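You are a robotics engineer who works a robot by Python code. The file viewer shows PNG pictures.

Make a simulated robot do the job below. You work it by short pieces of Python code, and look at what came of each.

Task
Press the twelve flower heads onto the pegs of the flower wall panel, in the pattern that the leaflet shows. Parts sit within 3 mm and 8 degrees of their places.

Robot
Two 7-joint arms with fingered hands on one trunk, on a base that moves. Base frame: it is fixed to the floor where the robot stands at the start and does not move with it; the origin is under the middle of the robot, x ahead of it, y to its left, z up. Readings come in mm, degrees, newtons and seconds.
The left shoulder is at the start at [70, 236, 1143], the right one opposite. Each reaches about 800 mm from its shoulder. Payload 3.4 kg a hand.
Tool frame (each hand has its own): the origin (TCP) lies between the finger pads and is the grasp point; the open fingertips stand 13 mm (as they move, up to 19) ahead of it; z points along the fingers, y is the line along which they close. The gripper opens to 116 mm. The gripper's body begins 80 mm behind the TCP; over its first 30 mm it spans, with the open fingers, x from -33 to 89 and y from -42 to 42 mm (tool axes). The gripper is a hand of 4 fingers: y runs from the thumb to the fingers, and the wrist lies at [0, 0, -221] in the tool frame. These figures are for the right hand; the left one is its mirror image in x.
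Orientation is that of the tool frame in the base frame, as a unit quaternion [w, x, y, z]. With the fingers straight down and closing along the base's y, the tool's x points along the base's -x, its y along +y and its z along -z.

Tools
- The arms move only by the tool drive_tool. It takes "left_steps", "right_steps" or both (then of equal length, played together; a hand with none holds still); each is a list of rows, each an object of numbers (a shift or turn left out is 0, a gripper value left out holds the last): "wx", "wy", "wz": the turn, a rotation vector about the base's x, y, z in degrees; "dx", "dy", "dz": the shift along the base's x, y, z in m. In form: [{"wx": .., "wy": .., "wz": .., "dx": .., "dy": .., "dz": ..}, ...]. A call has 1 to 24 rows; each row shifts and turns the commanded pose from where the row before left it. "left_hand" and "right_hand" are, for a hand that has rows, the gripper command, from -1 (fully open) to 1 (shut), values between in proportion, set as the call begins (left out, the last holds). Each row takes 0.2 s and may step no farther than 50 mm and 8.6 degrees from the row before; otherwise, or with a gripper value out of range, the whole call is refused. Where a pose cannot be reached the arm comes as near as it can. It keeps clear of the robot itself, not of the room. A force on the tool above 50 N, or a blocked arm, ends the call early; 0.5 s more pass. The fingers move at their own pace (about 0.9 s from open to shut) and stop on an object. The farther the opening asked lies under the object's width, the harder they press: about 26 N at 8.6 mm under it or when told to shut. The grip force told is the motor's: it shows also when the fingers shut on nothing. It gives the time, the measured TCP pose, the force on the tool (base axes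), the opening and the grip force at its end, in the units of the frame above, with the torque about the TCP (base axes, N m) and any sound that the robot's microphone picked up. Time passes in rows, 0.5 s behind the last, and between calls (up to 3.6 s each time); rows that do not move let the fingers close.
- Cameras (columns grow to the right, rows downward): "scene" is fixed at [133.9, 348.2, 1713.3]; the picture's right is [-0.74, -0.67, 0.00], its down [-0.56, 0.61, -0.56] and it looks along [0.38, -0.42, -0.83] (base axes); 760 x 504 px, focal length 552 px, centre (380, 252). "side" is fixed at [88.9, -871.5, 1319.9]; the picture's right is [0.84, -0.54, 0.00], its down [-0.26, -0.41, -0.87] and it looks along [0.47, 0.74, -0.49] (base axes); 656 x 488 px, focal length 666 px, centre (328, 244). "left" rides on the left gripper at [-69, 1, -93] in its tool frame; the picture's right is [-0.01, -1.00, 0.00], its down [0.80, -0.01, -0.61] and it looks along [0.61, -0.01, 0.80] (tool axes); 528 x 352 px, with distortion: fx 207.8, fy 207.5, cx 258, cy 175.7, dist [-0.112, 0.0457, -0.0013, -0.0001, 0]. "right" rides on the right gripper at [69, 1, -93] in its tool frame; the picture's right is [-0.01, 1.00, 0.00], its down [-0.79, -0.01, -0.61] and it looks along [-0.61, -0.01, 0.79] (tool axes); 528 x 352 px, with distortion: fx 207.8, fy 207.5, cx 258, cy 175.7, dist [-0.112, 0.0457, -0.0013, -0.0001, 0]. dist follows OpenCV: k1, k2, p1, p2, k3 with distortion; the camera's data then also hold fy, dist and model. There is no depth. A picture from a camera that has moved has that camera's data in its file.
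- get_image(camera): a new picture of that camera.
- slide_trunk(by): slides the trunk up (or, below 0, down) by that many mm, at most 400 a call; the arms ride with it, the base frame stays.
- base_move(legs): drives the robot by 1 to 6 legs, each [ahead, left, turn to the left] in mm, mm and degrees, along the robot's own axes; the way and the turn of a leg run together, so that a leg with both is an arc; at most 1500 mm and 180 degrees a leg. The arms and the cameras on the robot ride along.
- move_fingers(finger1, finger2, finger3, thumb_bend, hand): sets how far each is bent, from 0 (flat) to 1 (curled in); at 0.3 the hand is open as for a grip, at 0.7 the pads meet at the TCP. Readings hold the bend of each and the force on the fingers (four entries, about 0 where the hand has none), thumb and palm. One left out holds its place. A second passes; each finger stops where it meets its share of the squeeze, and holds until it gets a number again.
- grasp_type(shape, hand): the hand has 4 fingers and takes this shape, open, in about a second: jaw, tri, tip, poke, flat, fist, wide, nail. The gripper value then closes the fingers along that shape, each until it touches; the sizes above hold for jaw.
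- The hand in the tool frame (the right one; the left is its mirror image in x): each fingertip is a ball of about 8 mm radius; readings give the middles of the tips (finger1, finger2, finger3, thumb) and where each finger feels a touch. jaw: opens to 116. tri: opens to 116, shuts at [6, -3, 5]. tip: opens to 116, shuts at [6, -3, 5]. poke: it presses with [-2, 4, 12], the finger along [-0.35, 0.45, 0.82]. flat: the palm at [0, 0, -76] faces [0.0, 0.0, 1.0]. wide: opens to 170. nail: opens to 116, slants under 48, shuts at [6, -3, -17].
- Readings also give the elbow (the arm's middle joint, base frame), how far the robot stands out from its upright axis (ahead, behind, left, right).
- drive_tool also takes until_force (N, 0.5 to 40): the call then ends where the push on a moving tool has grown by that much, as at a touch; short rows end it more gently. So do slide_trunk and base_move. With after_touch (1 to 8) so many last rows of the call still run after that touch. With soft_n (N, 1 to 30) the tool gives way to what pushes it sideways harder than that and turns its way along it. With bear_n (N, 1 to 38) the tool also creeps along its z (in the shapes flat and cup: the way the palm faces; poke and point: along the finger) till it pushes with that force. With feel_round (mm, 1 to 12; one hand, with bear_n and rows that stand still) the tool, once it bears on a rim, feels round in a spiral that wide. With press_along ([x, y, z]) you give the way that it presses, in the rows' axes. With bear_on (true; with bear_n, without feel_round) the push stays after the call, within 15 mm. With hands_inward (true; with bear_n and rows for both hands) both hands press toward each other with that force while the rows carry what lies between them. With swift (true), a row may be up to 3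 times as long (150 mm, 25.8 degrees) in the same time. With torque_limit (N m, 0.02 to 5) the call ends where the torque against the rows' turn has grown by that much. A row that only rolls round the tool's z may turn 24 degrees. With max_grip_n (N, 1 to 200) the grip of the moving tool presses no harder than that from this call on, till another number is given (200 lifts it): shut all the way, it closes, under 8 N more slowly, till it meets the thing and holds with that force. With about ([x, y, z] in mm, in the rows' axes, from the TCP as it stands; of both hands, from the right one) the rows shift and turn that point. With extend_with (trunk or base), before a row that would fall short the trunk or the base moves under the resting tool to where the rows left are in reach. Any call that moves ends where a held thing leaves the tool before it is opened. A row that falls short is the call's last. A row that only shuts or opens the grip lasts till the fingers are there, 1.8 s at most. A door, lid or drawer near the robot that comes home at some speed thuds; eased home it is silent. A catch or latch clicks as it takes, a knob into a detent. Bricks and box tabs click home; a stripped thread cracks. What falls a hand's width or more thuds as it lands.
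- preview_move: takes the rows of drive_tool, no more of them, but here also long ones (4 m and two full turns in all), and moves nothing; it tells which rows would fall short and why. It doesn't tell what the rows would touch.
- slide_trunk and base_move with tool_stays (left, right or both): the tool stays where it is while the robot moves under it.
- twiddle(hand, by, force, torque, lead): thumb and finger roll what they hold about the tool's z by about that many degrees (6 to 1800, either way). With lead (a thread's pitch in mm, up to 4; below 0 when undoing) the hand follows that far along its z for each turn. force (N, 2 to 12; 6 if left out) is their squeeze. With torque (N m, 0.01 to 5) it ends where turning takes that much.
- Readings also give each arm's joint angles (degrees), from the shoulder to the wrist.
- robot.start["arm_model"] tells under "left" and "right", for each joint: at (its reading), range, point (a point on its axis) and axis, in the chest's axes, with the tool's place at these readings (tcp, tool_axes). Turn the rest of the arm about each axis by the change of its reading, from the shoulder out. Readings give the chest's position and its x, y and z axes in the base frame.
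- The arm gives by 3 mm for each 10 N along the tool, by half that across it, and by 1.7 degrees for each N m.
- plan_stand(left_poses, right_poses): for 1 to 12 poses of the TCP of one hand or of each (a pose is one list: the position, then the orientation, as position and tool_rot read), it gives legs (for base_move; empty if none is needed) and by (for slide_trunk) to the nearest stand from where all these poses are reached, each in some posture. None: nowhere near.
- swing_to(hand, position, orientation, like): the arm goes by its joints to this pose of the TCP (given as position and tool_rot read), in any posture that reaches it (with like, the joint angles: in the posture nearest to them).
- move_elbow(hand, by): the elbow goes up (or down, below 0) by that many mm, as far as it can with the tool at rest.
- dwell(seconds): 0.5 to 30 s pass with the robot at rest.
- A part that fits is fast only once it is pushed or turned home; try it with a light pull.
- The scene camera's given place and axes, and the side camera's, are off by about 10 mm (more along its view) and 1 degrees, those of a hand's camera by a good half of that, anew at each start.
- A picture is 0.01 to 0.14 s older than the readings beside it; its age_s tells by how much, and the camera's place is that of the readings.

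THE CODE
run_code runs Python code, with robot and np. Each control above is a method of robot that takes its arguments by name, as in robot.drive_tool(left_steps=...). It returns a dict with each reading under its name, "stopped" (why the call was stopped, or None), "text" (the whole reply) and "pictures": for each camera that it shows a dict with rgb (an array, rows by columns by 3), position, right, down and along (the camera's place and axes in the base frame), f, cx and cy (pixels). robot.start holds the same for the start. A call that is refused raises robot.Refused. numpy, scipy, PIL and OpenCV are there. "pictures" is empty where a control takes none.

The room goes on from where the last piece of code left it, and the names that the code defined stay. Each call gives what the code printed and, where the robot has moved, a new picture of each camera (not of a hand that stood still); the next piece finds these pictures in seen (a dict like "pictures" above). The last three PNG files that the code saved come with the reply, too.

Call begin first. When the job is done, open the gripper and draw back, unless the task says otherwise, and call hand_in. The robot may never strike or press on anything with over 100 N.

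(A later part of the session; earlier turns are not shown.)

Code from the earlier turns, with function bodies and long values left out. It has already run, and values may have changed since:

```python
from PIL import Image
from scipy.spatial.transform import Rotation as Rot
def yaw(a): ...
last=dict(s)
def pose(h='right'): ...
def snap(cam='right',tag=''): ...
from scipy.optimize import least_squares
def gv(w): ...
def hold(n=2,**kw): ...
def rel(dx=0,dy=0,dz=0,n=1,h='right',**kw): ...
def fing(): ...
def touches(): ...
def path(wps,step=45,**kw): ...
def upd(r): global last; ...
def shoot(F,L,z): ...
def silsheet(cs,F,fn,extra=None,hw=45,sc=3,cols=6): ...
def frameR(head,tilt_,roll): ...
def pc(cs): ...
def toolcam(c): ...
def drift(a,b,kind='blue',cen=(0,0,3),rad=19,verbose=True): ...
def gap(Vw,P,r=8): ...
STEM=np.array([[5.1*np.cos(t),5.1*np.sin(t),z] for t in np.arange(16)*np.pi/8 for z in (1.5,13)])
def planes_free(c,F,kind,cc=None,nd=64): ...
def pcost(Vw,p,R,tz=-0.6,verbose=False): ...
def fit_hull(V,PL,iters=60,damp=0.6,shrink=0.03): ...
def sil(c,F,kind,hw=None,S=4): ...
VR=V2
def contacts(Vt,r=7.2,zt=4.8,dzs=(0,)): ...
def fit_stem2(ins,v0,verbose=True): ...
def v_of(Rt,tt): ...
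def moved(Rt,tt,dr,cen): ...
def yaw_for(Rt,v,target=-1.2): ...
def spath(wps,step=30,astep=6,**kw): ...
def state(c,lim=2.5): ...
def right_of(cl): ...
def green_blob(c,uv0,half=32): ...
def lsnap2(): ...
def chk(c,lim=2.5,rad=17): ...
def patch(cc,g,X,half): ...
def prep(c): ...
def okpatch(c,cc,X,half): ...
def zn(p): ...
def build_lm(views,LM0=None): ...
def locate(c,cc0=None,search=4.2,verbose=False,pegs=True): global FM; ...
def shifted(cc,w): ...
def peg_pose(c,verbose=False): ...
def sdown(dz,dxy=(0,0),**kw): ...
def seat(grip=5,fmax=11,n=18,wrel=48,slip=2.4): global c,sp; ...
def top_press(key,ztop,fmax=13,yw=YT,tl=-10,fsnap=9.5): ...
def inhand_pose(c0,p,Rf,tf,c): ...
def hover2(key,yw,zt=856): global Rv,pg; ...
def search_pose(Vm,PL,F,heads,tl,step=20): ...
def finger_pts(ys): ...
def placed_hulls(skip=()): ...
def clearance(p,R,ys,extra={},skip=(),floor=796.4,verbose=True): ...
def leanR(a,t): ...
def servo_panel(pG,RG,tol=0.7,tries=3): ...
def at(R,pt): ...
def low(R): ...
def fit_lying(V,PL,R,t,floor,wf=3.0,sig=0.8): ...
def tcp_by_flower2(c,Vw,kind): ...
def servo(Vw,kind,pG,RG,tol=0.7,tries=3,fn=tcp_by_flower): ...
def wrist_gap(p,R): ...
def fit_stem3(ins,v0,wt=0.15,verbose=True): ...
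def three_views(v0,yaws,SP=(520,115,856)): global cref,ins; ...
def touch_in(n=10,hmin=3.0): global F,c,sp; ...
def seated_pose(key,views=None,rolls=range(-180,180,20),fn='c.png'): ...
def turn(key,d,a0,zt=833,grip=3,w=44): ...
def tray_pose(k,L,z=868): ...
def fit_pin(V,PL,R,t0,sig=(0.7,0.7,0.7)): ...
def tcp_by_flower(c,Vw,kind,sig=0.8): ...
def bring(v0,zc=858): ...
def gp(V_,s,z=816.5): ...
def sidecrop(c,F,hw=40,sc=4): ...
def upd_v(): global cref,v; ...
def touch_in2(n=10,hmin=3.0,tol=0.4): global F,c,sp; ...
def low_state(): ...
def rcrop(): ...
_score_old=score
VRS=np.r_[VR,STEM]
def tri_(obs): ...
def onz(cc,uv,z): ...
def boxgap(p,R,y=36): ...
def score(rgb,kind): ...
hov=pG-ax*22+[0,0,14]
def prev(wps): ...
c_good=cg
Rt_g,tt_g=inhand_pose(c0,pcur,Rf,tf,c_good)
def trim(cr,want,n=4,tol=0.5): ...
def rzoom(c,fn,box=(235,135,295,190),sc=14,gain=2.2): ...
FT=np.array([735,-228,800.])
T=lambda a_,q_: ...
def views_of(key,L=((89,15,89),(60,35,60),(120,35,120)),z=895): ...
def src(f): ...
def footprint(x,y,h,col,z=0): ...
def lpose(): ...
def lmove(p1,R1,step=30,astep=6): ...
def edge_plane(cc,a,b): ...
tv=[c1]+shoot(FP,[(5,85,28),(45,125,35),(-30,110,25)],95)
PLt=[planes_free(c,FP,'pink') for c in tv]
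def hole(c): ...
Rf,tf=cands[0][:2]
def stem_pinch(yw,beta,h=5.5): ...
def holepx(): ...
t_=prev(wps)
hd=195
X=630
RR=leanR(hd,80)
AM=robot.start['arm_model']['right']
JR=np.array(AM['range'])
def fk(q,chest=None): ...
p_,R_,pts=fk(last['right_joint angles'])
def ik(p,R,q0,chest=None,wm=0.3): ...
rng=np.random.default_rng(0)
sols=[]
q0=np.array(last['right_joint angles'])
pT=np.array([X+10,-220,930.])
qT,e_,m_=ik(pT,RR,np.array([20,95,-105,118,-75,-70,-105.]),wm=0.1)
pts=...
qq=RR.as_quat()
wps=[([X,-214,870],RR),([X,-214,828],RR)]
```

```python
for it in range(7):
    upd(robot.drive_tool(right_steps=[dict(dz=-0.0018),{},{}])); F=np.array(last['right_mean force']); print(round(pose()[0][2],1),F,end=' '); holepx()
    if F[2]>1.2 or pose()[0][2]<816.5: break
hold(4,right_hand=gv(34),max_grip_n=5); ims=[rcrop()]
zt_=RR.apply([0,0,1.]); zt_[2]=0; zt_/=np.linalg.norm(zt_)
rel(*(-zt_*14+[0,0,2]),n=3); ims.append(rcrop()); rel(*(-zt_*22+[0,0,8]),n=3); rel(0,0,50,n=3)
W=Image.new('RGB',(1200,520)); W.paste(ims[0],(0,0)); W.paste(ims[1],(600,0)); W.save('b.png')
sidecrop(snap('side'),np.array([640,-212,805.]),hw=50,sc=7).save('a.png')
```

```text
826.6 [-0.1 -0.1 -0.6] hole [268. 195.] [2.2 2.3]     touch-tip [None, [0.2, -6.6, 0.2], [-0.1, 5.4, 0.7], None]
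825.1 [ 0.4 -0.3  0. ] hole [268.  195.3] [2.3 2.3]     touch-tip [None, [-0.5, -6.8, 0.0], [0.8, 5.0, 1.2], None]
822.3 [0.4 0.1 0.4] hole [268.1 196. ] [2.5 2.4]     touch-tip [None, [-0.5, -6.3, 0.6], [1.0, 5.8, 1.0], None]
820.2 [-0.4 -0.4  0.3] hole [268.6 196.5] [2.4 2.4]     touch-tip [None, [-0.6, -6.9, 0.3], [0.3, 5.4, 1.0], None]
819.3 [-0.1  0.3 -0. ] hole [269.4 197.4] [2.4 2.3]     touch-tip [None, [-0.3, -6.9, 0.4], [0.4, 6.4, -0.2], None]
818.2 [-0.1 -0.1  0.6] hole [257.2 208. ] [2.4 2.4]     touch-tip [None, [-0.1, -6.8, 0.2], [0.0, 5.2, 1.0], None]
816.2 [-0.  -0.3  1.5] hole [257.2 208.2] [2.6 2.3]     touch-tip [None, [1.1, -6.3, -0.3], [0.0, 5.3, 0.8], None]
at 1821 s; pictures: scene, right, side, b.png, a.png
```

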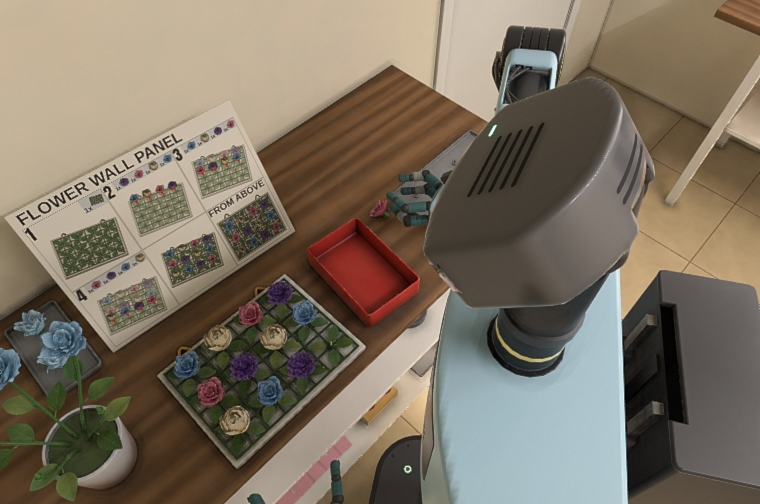

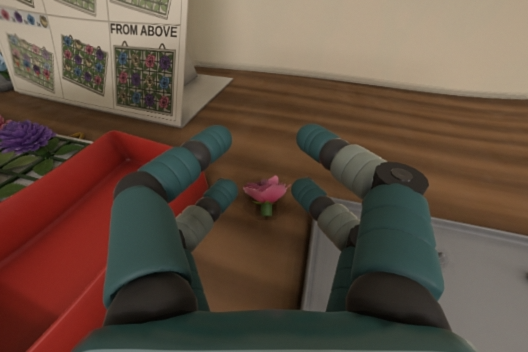

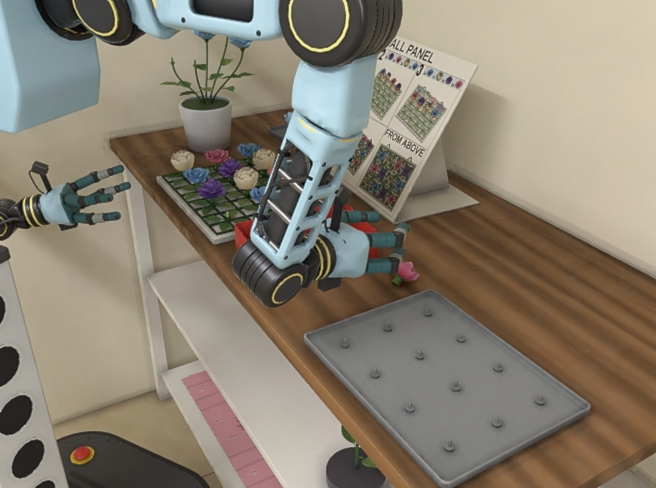

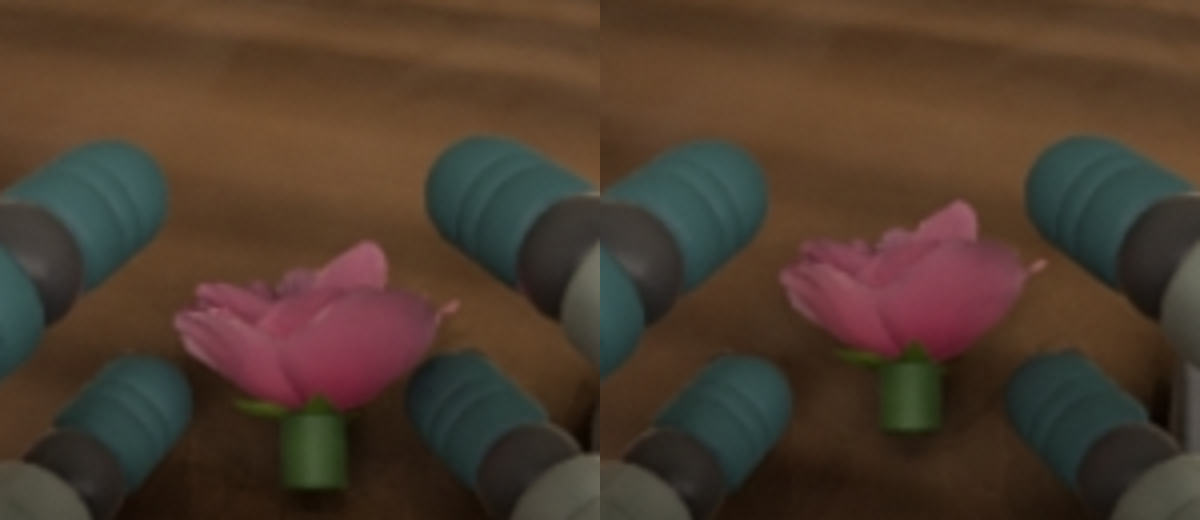

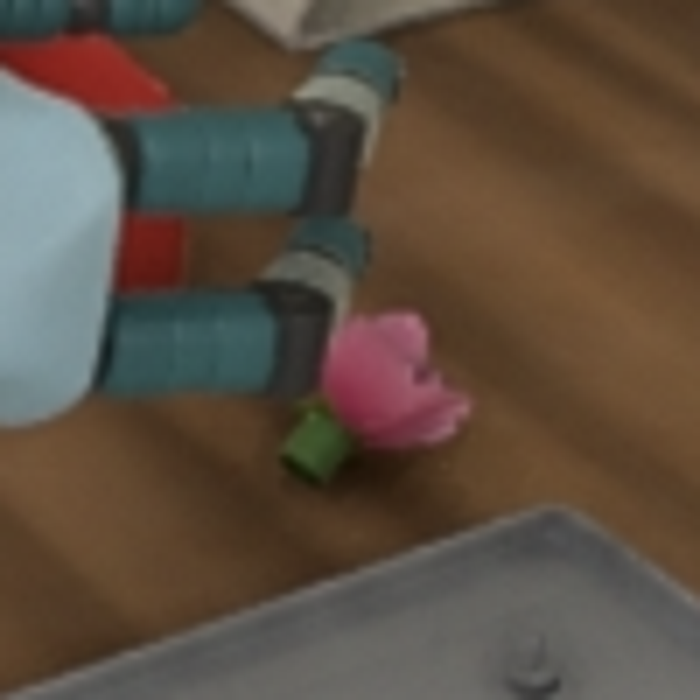

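```python
spath([([635,-222,935],RR)],step=30); hold(2,right_hand=-1); q0=np.array(last['right_joint angles'])
pT=np.array([650,-215,925.]); RT=yaw(150); qT,e_,m_=ik(pT,RT,np.array([75,110,-100,118,-88,60,-20.]),wm=0.1); print(q0,qT.round(0),e_,m_)
pp=np.array([fk(q0+(qT-q0)*s)[0] for s in np.linspace(0,1,7)]); print(pp.round(0))
assert pp[:,2].min()>870 and pp[:,0].max()<720
qq=RT.as_quat(); upd(robot.swing_to(hand='right',position=pT.tolist(),orientation=[qq[3],qq[0],qq[1],qq[2]],like=qT.tolist())); print(last['stopped'],pose()[0],last['right_joint angles'])
FT=np.array([643,-209,798.])
tv=shoot(FT,[(175,50,155),(130,90,125),(89,110,89),(50,50,60),(15,100,40)],872); print(last['right_joint angles'])
def score(rgb,kind):
    r,g,b=[rgb[...,i].astype(float)+4 for i in range(3)]
    if kind=='nb': return (g/r-0.93)*3
    if kind=='blueT': return np.minimum((b/r-0.85)*2,(b/g-0.88)*4)
    if kind=='pinkS': return np.maximum(_score_old(rgb,'pink'),(g/r-0.98)*3)
    return _score_old(rgb,kind)
PLt=[planes_free(c,FT,'pinkS') for c in tv]
Rf,tf,_=search_pose(VRS,PLt,FT,[15],57)
Rf,tf=fit_lying(VRS,PLt,Rf,tf,780.0,wf=0.7)
silsheet(tv,FT,'a.png',[(Rf.apply(VR)+tf,(255,0,0)),(Rf.apply(STEM)+tf,(255,255,255))],hw=50,sc=4,cols=3)
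```

```text
[  14.8  110.3 -101.3  125.1  -75.5  -79.3 -106.1] [ 76. 110. -91. 114. -91.  76. -26.] 3.4519405712074396e-05 30.24429310265107
[[ 633. -221.  934.]
 [ 656. -173.  894.]
 [ 667. -139.  868.]
 [ 670. -128.  857.]
 [ 669. -140.  861.]
 [ 663. -172.  883.]
 [ 650. -215.  925.]]
Traceback (most recent call last):
  File "code282", line 4, in <module>
    assert pp[:,2].min()>870 and pp[:,0].max()<720
           ^^^^^^^^^^^^^^^^^^^^^^^^^^^^^^^^^^^^^^^
AssertionError
at 1823 s; pictures: scene, right, side
```

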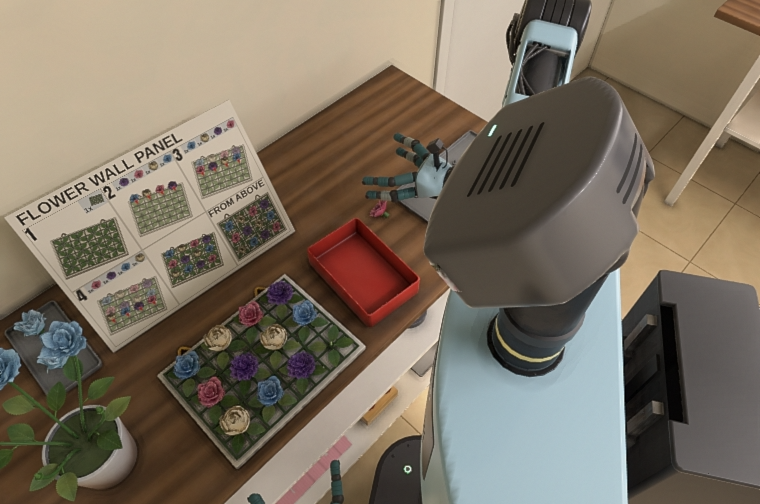

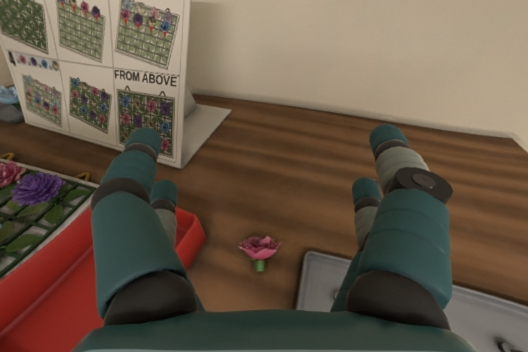

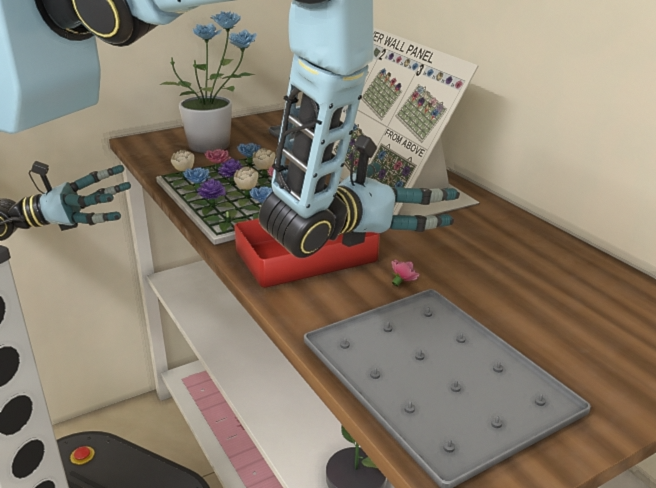

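```python
pT=np.array([640,-220,950.]); RT=leanR(195,30); qT,e_,m_=ik(pT,RT,np.array([52.1,134.8,-86.5,134.5,-104.,26.8,-62.1]),wm=0.02)
pp=np.array([fk(q0+(qT-q0)*s)[0] for s in np.linspace(0,1,7)]); print(qT.round(0),pp[:,2].min(),pp[:,0].max()); assert pp[:,2].min()>905
qq=RT.as_quat(); upd(robot.swing_to(hand='right',position=pT.tolist(),orientation=[qq[3],qq[0],qq[1],qq[2]],like=qT.tolist())); print(last['stopped'],pose()[0],last['right_joint angles'])
spath([([650,-215,900],yaw(165))],step=30); print(last['right_joint angles'])
FT=np.array([643,-209,798.])
tv=shoot(FT,[(175,50,155),(130,90,125),(89,110,89),(50,50,60),(15,100,40)],872); print(last['right_joint angles'])
def score(rgb,kind):
    r,g,b=[rgb[...,i].astype(float)+4 for i in range(3)]
    if kind=='nb': return (g/r-0.93)*3
    if kind=='blueT': return np.minimum((b/r-0.85)*2,(b/g-0.88)*4)
    if kind=='pinkS': return np.maximum(_score_old(rgb,'pink'),(g/r-0.98)*3)
    return _score_old(rgb,kind)
PLt=[planes_free(c,FT,'pink') for c in tv]
Rf,tf,_=search_pose(VR,PLt,FT,[15],57)
Rf,tf=fit_lying(VR,PLt,Rf,tf,780.0,wf=0.7)
silsheet(tv,FT,'a.png',[(Rf.apply(VR)+tf,(255,0,0)),(Rf.apply(STEM)+tf,(255,255,255))],hw=50,sc=4,cols=3)
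```

```text
[  53.  135.  -86.  135. -103.   27.  -63.] 926.3764965766386 653.9201778117016
None [ 640.7 -220.5  950.1] [49.0, 135.5, -84.5, 134.5, -102.4, 24.5, -62.4]
[42.9, 109.7, -69.5, 112.7, -85.4, 62.0, -40.1]
[38.6, 112.2, -73.6, 123.9, -93.2, 53.4, 95.8]
[(1.17, [12.0, 60.0, -105.0]), (1.64, [24.0, 48.0, 72.0]), (1.67, [22.0, 49.0, 85.0]), (1.7, [24.0, 53.0, 49.0])]
rms 0.97 view offs [[-1.2, -0.2, 0.4], [-1.4, 1.3, -0.0], [0.5, 0.3, -0.7], [0.1, -0.3, -0.2], [1.1, -0.2, -0.0]] floor [-6.3 -3.8] [  12.2   58.9 -105.1] [ 622.8 -217.   779.8]
at 1836 s; pictures: scene, right, side, a.png
```

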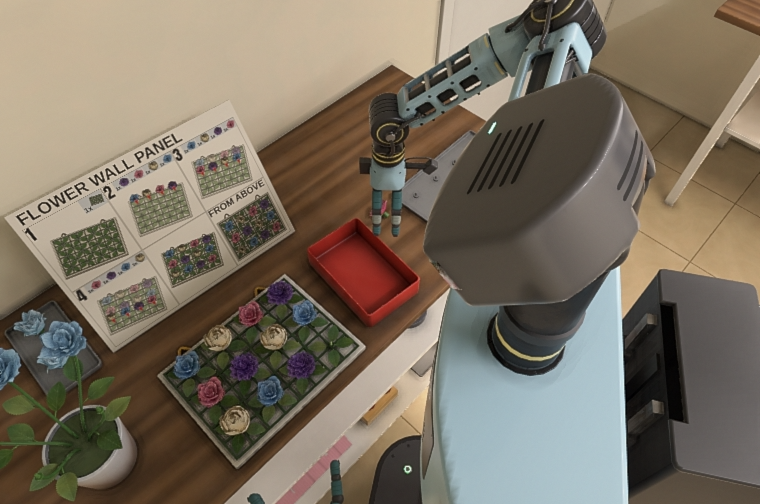

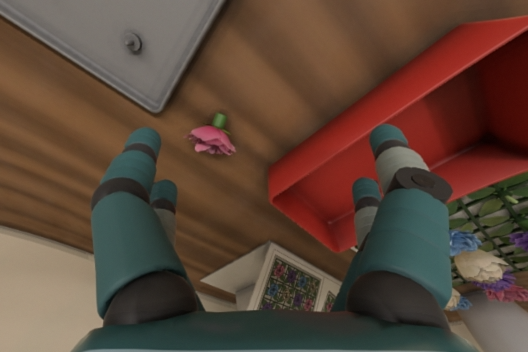

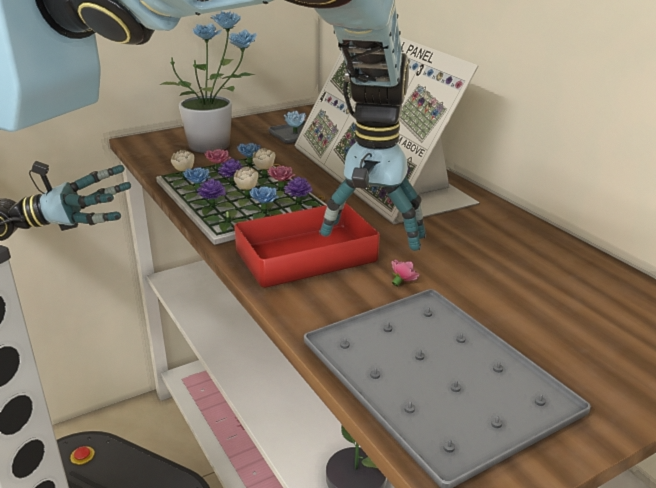

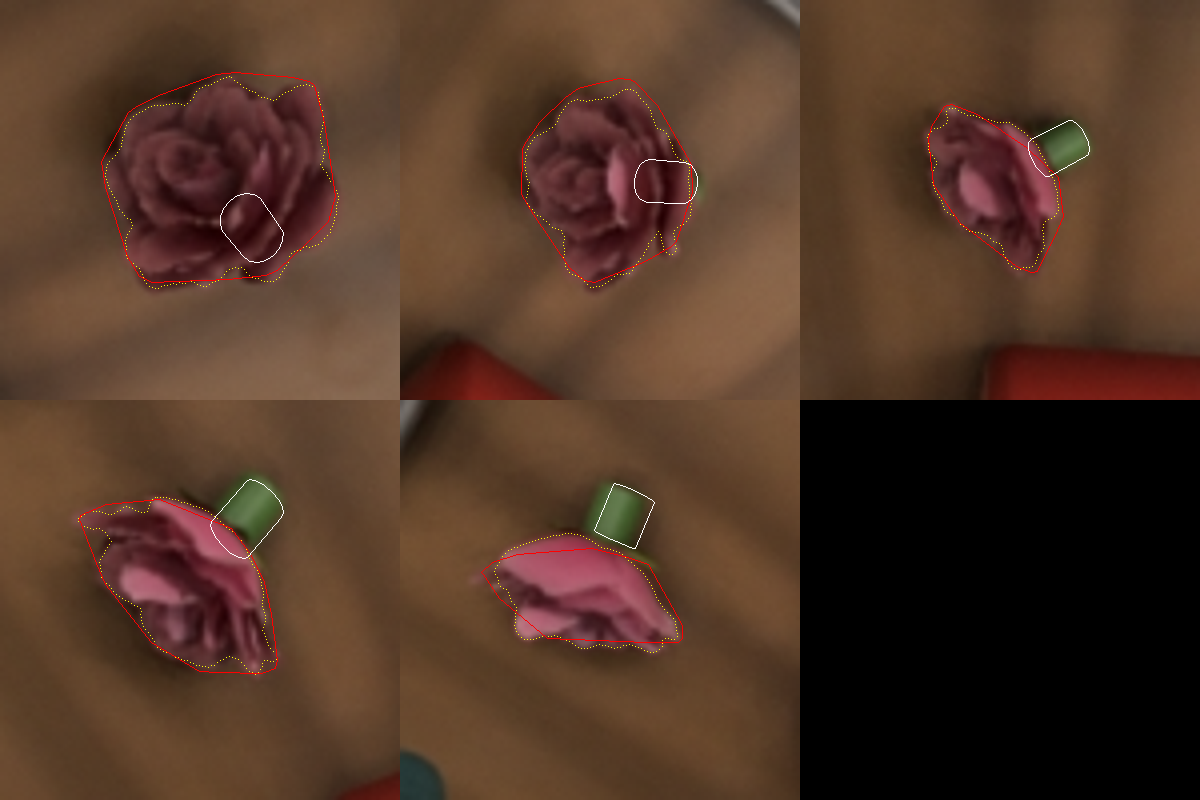

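```python
def score(rgb,kind):
    r,g,b=[rgb[...,i].astype(float)+4 for i in range(3)]
    if kind=='nb': return (g/r-0.93)*3
    if kind=='blueT': return np.minimum((b/r-0.85)*2,(b/g-0.88)*4)
    if kind=='pinkS': return np.maximum(np.minimum((r/g-1.15)*2,(b/g-0.86)*4),(g/r-0.80)*3)
    return _score_old(rgb,kind)
PLs=[planes_free(c,FT,'pinkS') for c in tv]
Rf,tf=fit_lying(VRS,PLs,Rf,tf,780.8,wf=1.0)
silsheet(tv,FT,'a.png',[(Rf.apply(VR)+tf,(255,0,0)),(Rf.apply(STEM)+tf,(255,255,255))],hw=50,sc=4,cols=3)
Vw=Rf.apply(VR)+tf; key=(2,3)
RG=Rf*Rt_g.inv(); pG=tf-RG.apply(tt_g); pcost(Vw,pG,RG,0,True); print(RG.as_euler('ZYX',degrees=True),RG.apply([0,0,1.]).round(2),'tips z',(RG.apply([[-19,35,4.8],[-19,-35,4.8]])+pG)[:,2],boxgap(pG,RG,35))
for ch in (1207,1100):
    for q0 in ([-40,125,0,85,-50,90,90],[80,60,-130,90,-90,110,80]):
        q_,e_,m_=ik(pG,RG,np.array(q0,float),chest=[134.5,74.6,ch]); print(ch,q_.round(0),round(e_,1),round(m_),fk(q_,[134.5,74.6,ch])[2][5].round(0))
```

```text
rms 2.7 view offs [[-2.4, -1.4, 2.0], [-2.8, 0.2, 0.5], [0.3, 1.3, -1.5], [0.2, -0.7, -0.6], [4.0, 0.3, -2.1]] floor [-7.2 -5.5] [  12.1   57.2 -105.4] [ 624.8 -215.8  778.7]
y [ 29.8 -29.6] touch [[-0.4, -7.2, -0.3], [-1.1, 7.0, 1.3]] z-2/+2 [0.2 2.6] [-1.5 -0.3] x-/+ [-0.4 -1.1] [-0.4 -1. ] xmax 5.0 cost 9.1
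[ 176.8  -42.8 -163.6] [-0.7 -0.2 -0.7] tips z [788.6 803.1] (5.6, 56.2, 780.3)
1207 [-66. 130.  -0.  79. -41.  68. 104.] 35.6 0 [ 745. -163. 1009.]
1207 [  75.   61. -120.   57.  -69.   96.  107.] 0.0 19 [ 785. -155.  968.]
1100 [-59. 126.   6.  74. -47.  92. 105.] 0.0 7 [ 785. -155.  968.]
1100 [  95.   73. -122.   74.  -74.  109.  115.] 0.0 6 [ 785. -155.  968.]
at 1836 s; pictures: a.png
```

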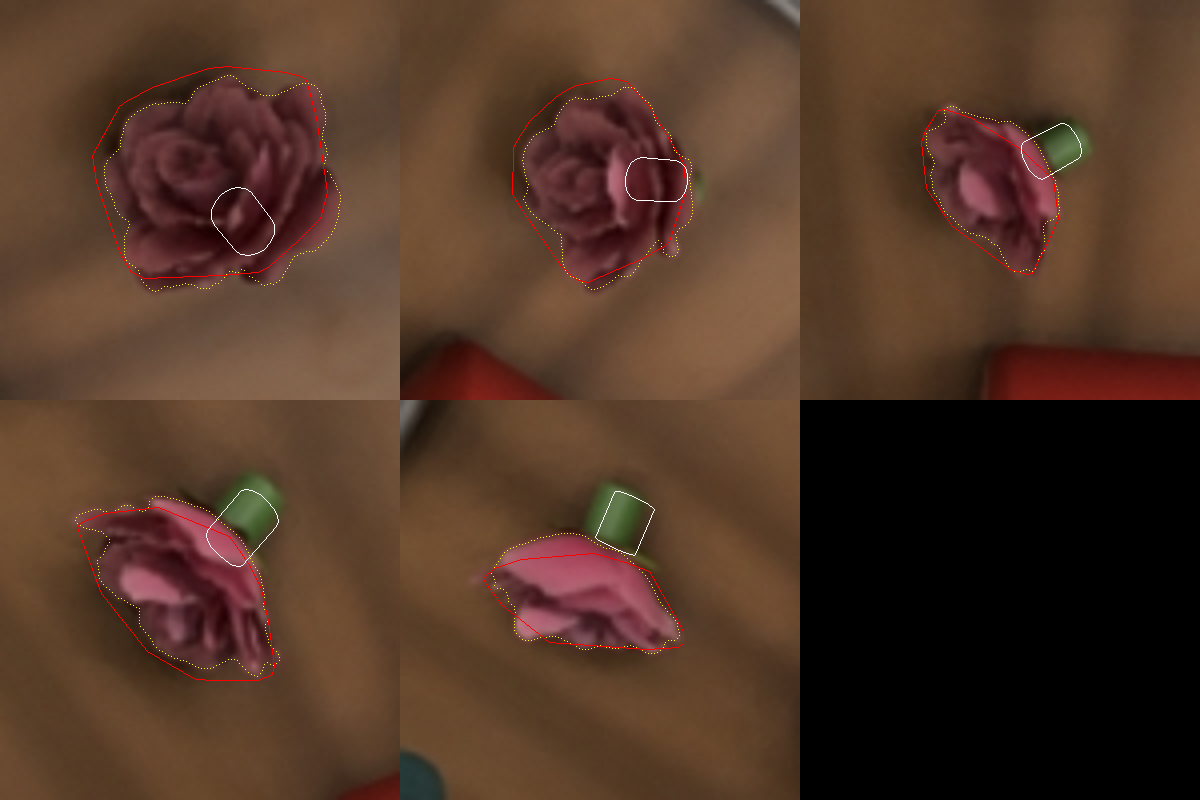

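```python
def score(rgb,kind):
    r,g,b=[rgb[...,i].astype(float)+4 for i in range(3)]
    if kind=='nb': return (g/r-0.93)*3
    if kind=='blueT': return np.minimum((b/r-0.85)*2,(b/g-0.88)*4)
    if kind=='pinkT': return np.minimum((r/g-1.15)*2,(b/g-0.86)*4)
    if kind=='green': return np.minimum((g/r-0.98)*3,(g/b-1.25))
    return _score_old(rgb,kind)
Rf=frameR(12.2,58.9,-105.1); tf=np.array([622.8,-217.,779.8])
PH=[planes_free(c,FT,'pinkT') for c in tv]; a_=Rf.apply([0,0,1.]); PS={}
for i in (2,3,4):
    sv=tv[i]['sil']; N,d=planes_free(tv[i],tf+a_*5,'green'); tv[i]['sil']=np.r_[sv,tv[i]['sil']]; m=N@a_<-0.05; PS[i]=(N[m],d[m])
n=len(tv); c0_=np.array([0,0,25.])
def mk(w):
    R1=Rot.from_rotvec(w[:3]/25)*Rf; return R1,tf+Rf.apply(c0_)+w[3:6]-R1.apply(c0_)
def f(w):
    R1,t1=mk(w); V_=R1.apply(VR)+t1; S_=R1.apply(STEM)+t1; o=w[6:].reshape(-1,3)
    return np.concatenate([(N@(V_+o[i]).T).max(1)-d for i,(N,d) in enumerate(PH)]+[((N@(S_+o[i]).T).max(1)+0.5-d)*1.3 for i,(N,d) in PS.items()]+[w[6:]/0.8*1.5*2,[S_[:,2].min()-779.8]])
r=least_squares(f,np.zeros(6+3*n),loss='soft_l1',f_scale=0.8); Rf,tf=mk(r.x); print(Rf.as_euler('ZYZ',degrees=True),tf,np.std(r.fun).round(2),r.x[6:].round(1),(Rf.apply(STEM)+tf)[:,2].min())
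silsheet(tv,FT,'a.png',[(Rf.apply(VR)+tf,(255,0,0)),(Rf.apply(STEM)+tf,(255,255,255))],hw=50,sc=4,cols=3)
Vw=Rf.apply(VR)+tf
for dy in (0,-5,-10,-15):
    RG=Rf*Rt_g.inv()*Rot.from_euler('z',dy,degrees=True); pG=tf-(Rf*Rt_g.inv()).apply(tt_g+[19,0,0]-[0,0,0])+RG.apply([19,0,0]); pcost(Vw,pG,RG,0,True); print('  tips z',(RG.apply([[-19,35,4.8],[-19,-35,4.8]])+pG)[:,2],boxgap(pG,RG,35))
```

```text
[  13.6   58.1 -105.4] [ 623.  -218.2  782. ] 0.94 [-0.3  0.3  0.1 -0.2  0.8  0.1  0.7 -0.1 -0.3 -0.1 -0.2 -0.1  0.5 -0.3
  0. ] 778.5082512537267
y [ 29.8 -29.6] touch [[-0.4, -7.2, -0.3], [-1.1, 7.0, 1.3]] z-2/+2 [0.2 2.6] [-1.5 -0.3] x-/+ [-0.4 -1.1] [-0.4 -1. ] xmax 5.0 cost 9.1
  tips z [791.5 806.1] (8.8, 58.4, 783.2)
y [ 29.8 -30.2] touch [[0.2, -7.2, -0.5], [-1.6, 6.9, 1.0]] z-2/+2 [0.2 2.4] [-2.1 -0.9] x-/+ [ 0.  -1.8] [ 0.3 -0.9] xmax 5.3 cost 11.0
  tips z [793.6 804. ] (7.7, 56.9, 785.3)
y [ 30.  -30.8] touch [[0.7, -7.1, -0.5], [-1.4, 7.0, 0.6]] z-2/+2 [0.3 2.5] [-2.  -1.3] x-/+ [ 0.2 -2.1] [0.8 0.9] xmax 5.7 cost 10.7
  tips z [795.8 801.8] (5.4, 54.7, 787.5)
y [ 30.4 -31. ] touch [[0.7, -7.1, -0.6], [0.5, 7.1, 0.6]] z-2/+2 [0.2 2.5] [-2.4 -1.4] x-/+ [-0.5 -1.8] [1.4 1.9] xmax 6.4 cost 10.8
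  tips z [798.  799.6] (3.8, 52.8, 789.7)
at 1836 s; pictures: a.png
```

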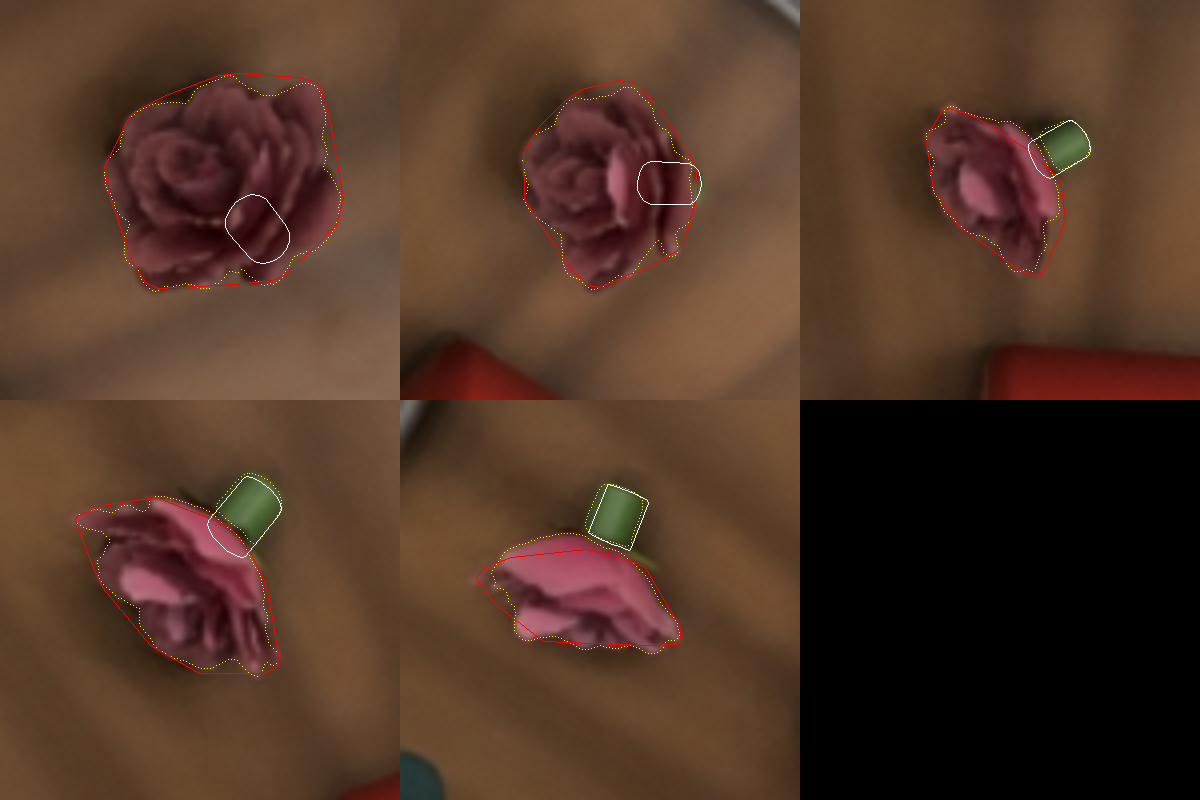

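```python
dy=-3; RG=Rf*Rt_g.inv()*Rot.from_euler('z',dy,degrees=True); pG=tf-(Rf*Rt_g.inv()).apply(tt_g+[19,0,0])+RG.apply([19,0,0]); ax=RG.apply([0,0,1.])
hold(2,right_hand=gv(56),max_grip_n=5); spath([([620,-215,915],yaw(40))],step=30); q0=np.array(last['right_joint angles'])
pT=pG+[-5,-15,85]; qT,e_,m_=ik(pT,RG,np.array([80,70,-120,65,-70,105,107.]),wm=0.1)
FK=[fk(q0+(qT-q0)*s) for s in np.linspace(0,1,7)]; print(q0,qT.round(0),round(e_,2),round(m_)); print(np.array([np.r_[a,pts[5]] for a,b,pts in FK]).round(0))
assert min(a[2] for a,b,pts in FK)>865 and max(pts[5][1] for a,b,pts in FK)<-140
qq=RG.as_quat(); upd(robot.swing_to(hand='right',position=pT.tolist(),orientation=[qq[3],qq[0],qq[1],qq[2]],like=qT.tolist())); print(last['stopped'],pose()[0],last['right_joint angles'])
hov=pG-ax*22+[0,0,14]; t_=prev([(hov,RG),(pG-[0,0,3],RG)]); print(t_)
if 'every row' in t_:
    path([(hov,RG)],step=15); hold(1,max_grip_n=1.3); print(last['right_joint angles'])
    c=snap(); p,s,e=tcp_by_flower(c,Vw,'pinkT'); print(p-pose()[0],s,e)
    silsheet([c],Vw.mean(0),'a.png',[(Vw,(255,0,0)),(Rf.apply(STEM)+tf,(255,255,255))],hw=70,sc=6,cols=1)
```

```text
[ 43.7 117.  -71.4 121.1 -84.8  59.7  86.4] [  91.   73. -121.   72.  -76.  107.  108.] 0.0 8
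[[ 615. -214.  917.  615. -214. 1138.]
 [ 609. -222.  889.  639. -223. 1109.]
 [ 602. -223.  868.  664. -223. 1080.]
 [ 598. -222.  856.  691. -215. 1057.]
 [ 601. -222.  856.  719. -201. 1043.]
 [ 612. -224.  871.  749. -185. 1041.]
 [ 631. -227.  900.  780. -169. 1054.]]
Traceback (most recent call last):
  File "code286", line 5, in <module>
    assert min(a[2] for a,b,pts in FK)>865 and max(pts[5][1] for a,b,pts in FK)<-140
           ^^^^^^^^^^^^^^^^^^^^^^^^^^^^^^^^^^^^^^^^^^^^^^^^^^^^^^^^^^^^^^^^^^^^^^^^^
AssertionError
at 1838 s; pictures: scene, right, side
```

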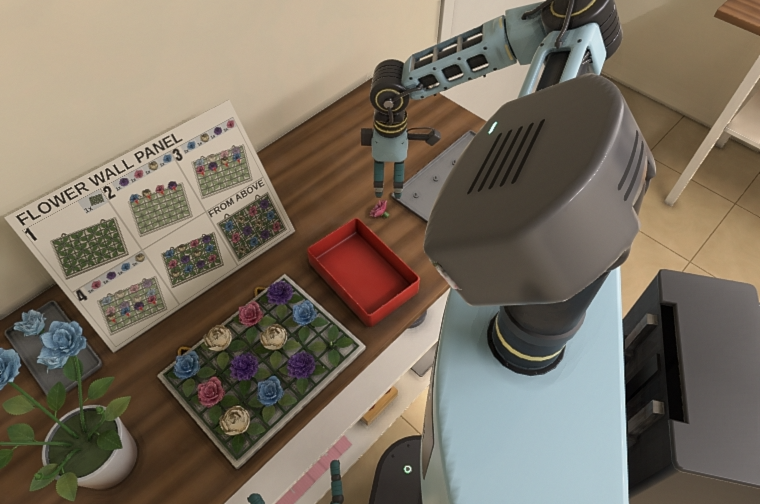

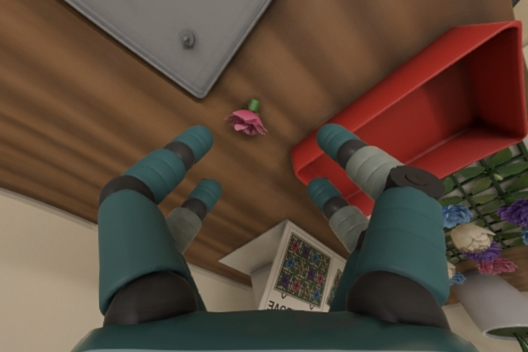

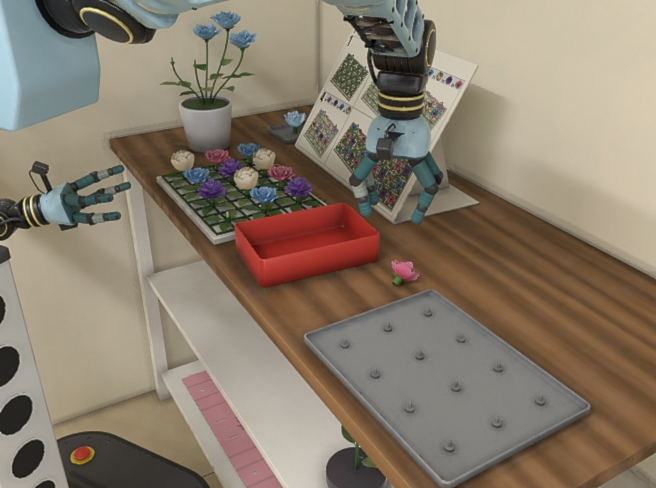

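```python
spath([([630,-215,895],yaw(40))],step=30)
upd(robot.move_elbow(hand='right',by=1190-last['right_elbow'][2])); print(last['right_joint angles'],last['right_elbow'])
R0=pose()[1]; dR=(RG*R0.inv()).as_rotvec()
for s,q_ in ((0.35,[630,-218,888]),(0.7,[630,-220,880]),(1,pG+[0,-6,58])):
    spath([(q_,Rot.from_rotvec(dR*s)*R0)],step=25); print(last['right_joint angles'],last['right_elbow'])
hov=pG-ax*22+[0,0,14]; t_=prev([(hov,RG),(pG-[0,0,3],RG)]); print(t_)
if 'every row' in t_:
    path([(hov,RG)],step=15); hold(1,max_grip_n=1.3); print(last['right_joint angles'])
    c=snap(); p,s,e=tcp_by_flower(c,Vw,'pinkT'); print(p-pose()[0],s,e)
    silsheet([c],Vw.mean(0),'a.png',[(Vw,(255,0,0)),(Rf.apply(STEM)+tf,(255,255,255))],hw=70,sc=6,cols=1)
```

```text
[91.9, 112.9, -107.6, 116.9, -98.1, 76.3, 85.3] [372.0, -362.1, 1193.7]
[89.0, 98.9, -107.4, 105.7, -93.4, 88.2, 98.4] [434.4, -338.8, 1194.7]
[84.6, 84.1, -109.3, 88.7, -85.5, 97.9, 106.0] [496.6, -299.3, 1194.7]
[83.3, 70.7, -116.2, 69.7, -76.0, 104.4, 108.3] [535.9, -255.5, 1181.3]
every row is in reach
[77.8, 62.5, -116.0, 58.8, -73.3, 101.9, 105.0]
[ 0.3  1.4 -0.7] [ 0.5  0.6 -0.1 -0. ] 0.2067487586809401
at 1847 s; pictures: scene, right, side, a.png
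```

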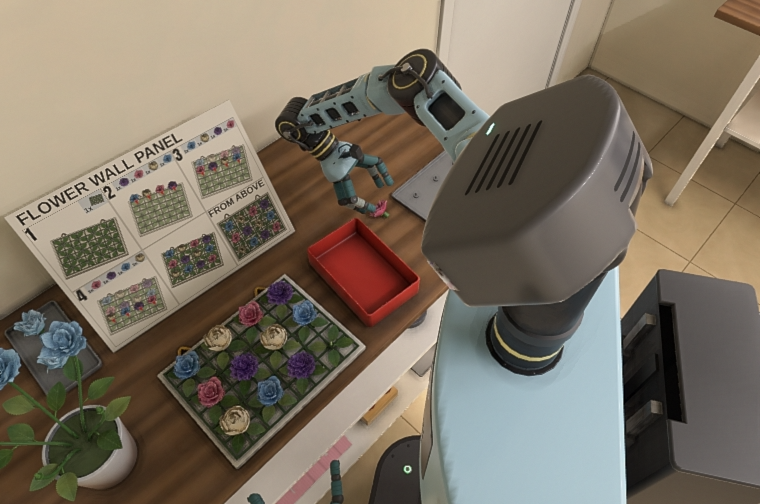

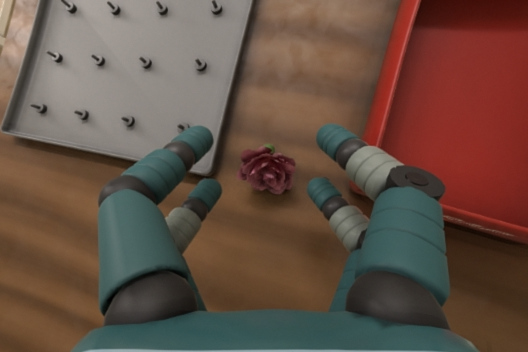

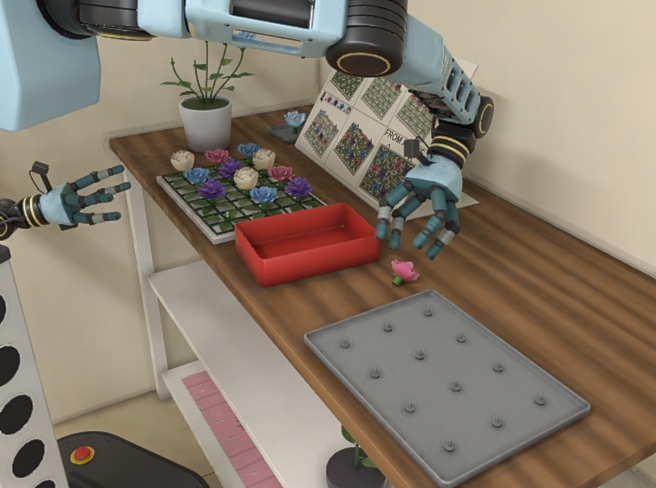

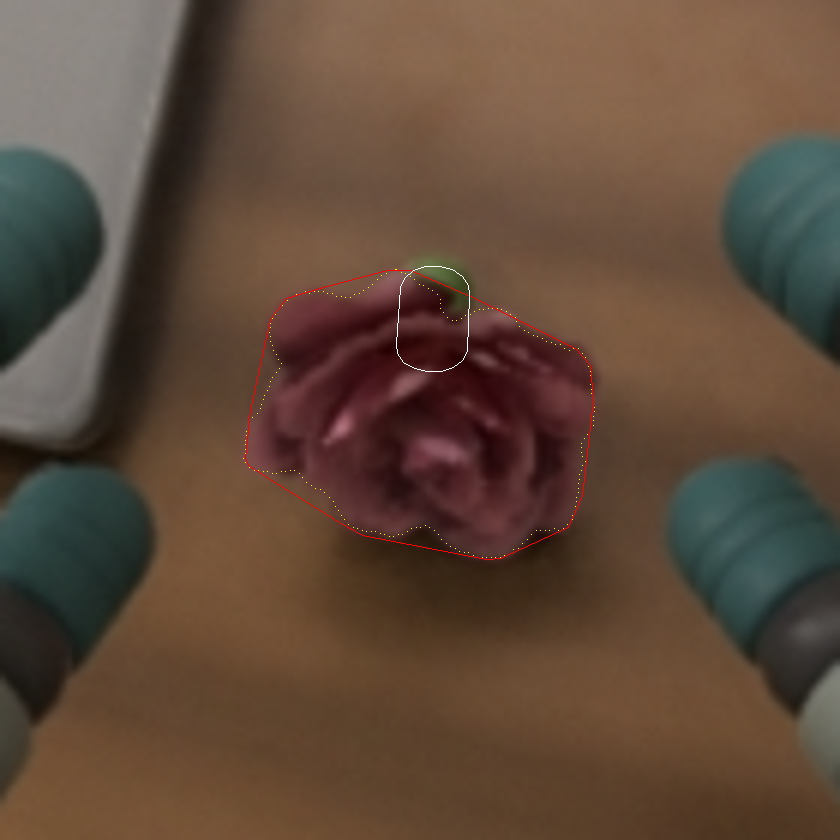

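```python
hold(2,right_hand=gv(54),max_grip_n=5); hold(1,max_grip_n=1.3)
pG2=pG-ax*0.4
c0,p=servo(Vw,'pinkT',pG2,RG,tries=3,tol=0.6,fn=tcp_by_flower); pcur=p.copy(); fing(); touches()
CEN=np.array([-19,0,3.]); drift(c_good,c0,cen=CEN,rad=17)
W=Image.new('RGB',(1200,520))
for i,cc_ in enumerate((c_good,c0)): W.paste(Image.fromarray(np.clip(cc_['rgb'][120:250,190:340]*1.5,0,255).astype('u1')).resize((600,520),Image.BICUBIC),(600*i,0))
W.save('b.png')
```

```text
err [-15.   -7.  -29.8] corr [ 0.4  0.6 -0.1  0. ] fit 0.19 rot [-0.  -0.1 -0.1]
  err [ 1.   1.  -0.2] corr [ 0.6  0.2 -0.1  0.1] fit 0.32 rot [-0.1 -0.   0.1]
  err [0.7 0.3 0.5] corr [ 0.2 -0.4 -0.   0. ] fit 0.34 rot [-0.1 -0.   0.1]
  err [-0.5  0.1  0. ] corr [ 0.6  0.6 -0.1  0.1] fit 0.29 rot [-0.1 -0.   0.1]
w 54.4 g 0.0 ff [0.0, 0.0, 0.1, 0.1, 0.1, 0.1] tips [[19.1, 35.7, 5.5], [-19.6, 35.9, 4.7], [-19.1, -34.9, 4.8], [19.1, -34.9, 4.7]] F [-0.7, 0.5, 0.9] T [-0.03, 0.01, -0.01]
  drift mm [ 1.3 -0.4  0. ] deg [0.4 2.7 6.4] res 0.3
at 1851 s; pictures: scene, right, side, b.png
```

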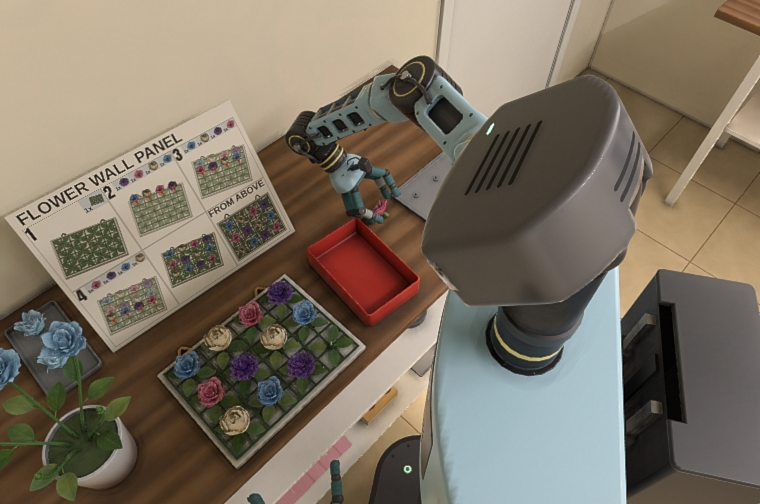

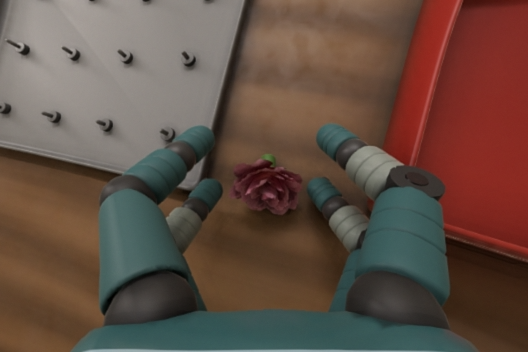

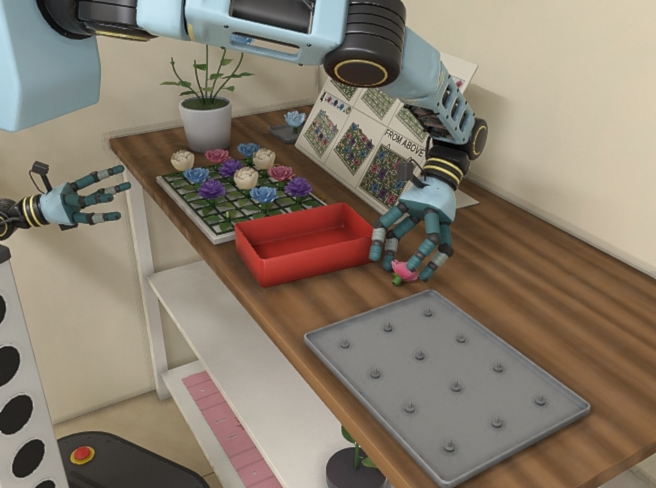

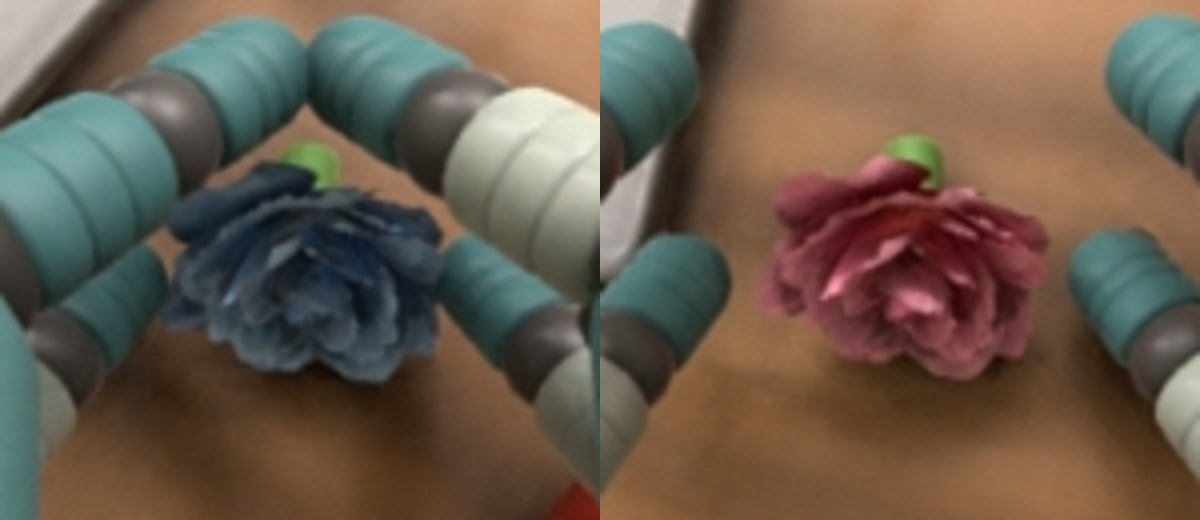

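```python
hold(2,right_hand=gv(51),max_grip_n=1.3)
want=np.array([0.0,-0.6,0.6,-1.2,0,3.0])
c0t=trim(c_good,want,n=3); fing(); touches()
c0=snap(); pcur,_,_=tcp_by_flower(c0,Vw,'pinkT')
hold(1,right_hand=1,max_grip_n=1.3); hold(2); hold(2); fing(); touches(); hold(1); touches(); cg=snap()
drift(c_good,cg,cen=CEN,rad=17); drift(c0,cg,cen=CEN,rad=17)
```

```text
drift mm [ 1.2 -0.8  0.5] deg [0.  2.6 6.3] res 0.22
  drift mm [-0.3  0.5  0.9] deg [-1.5  2.7  3. ] res 0.16
  drift mm [ 0.3 -0.2  0.8] deg [-1.5  2.5  3. ] res 0.16
  drift mm [ 0.  -1.   0.4] deg [-1.4  3.   2.9] res 0.17
w 50.2 g 0.0 ff [0.0, 0.1, 0.0, 0.0, 0.0, 0.1] tips [[19.5, 33.9, 5.5], [-19.1, 33.2, 5.3], [-19.4, -33.1, 5.2], [19.3, -32.4, 5.1]] F [0.9, -0.1, 0.3] T [0.0, -0.03, -0.02]
w 15.2 g 1.3 ff [0.0, 1.6, 1.7, 0.0, 0.0, 0.0] tips [[19.7, 6.1, 3.5], [-18.9, 28.9, 4.6], [-18.7, -30.6, 5.2], [18.5, -7.5, 4.3]] F [-0.2, 0.2, 0.1] T [-0.03, 0.02, 0.02]
     touch-tip [None, [0.4, -6.8, -0.3], [-0.8, 7.7, -1.0], None]
     touch-tip [None, [0.0, -6.9, 0.8], [-2.0, 8.2, -1.5], None]
  drift mm [-0.1 -1.1  0.3] deg [0.4 2.4 2.4] res 0.15
  drift mm [-0.2 -0.1 -0.1] deg [ 1.6 -0.6 -0.6] res 0.09
at 1860 s; pictures: scene, right, side
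```

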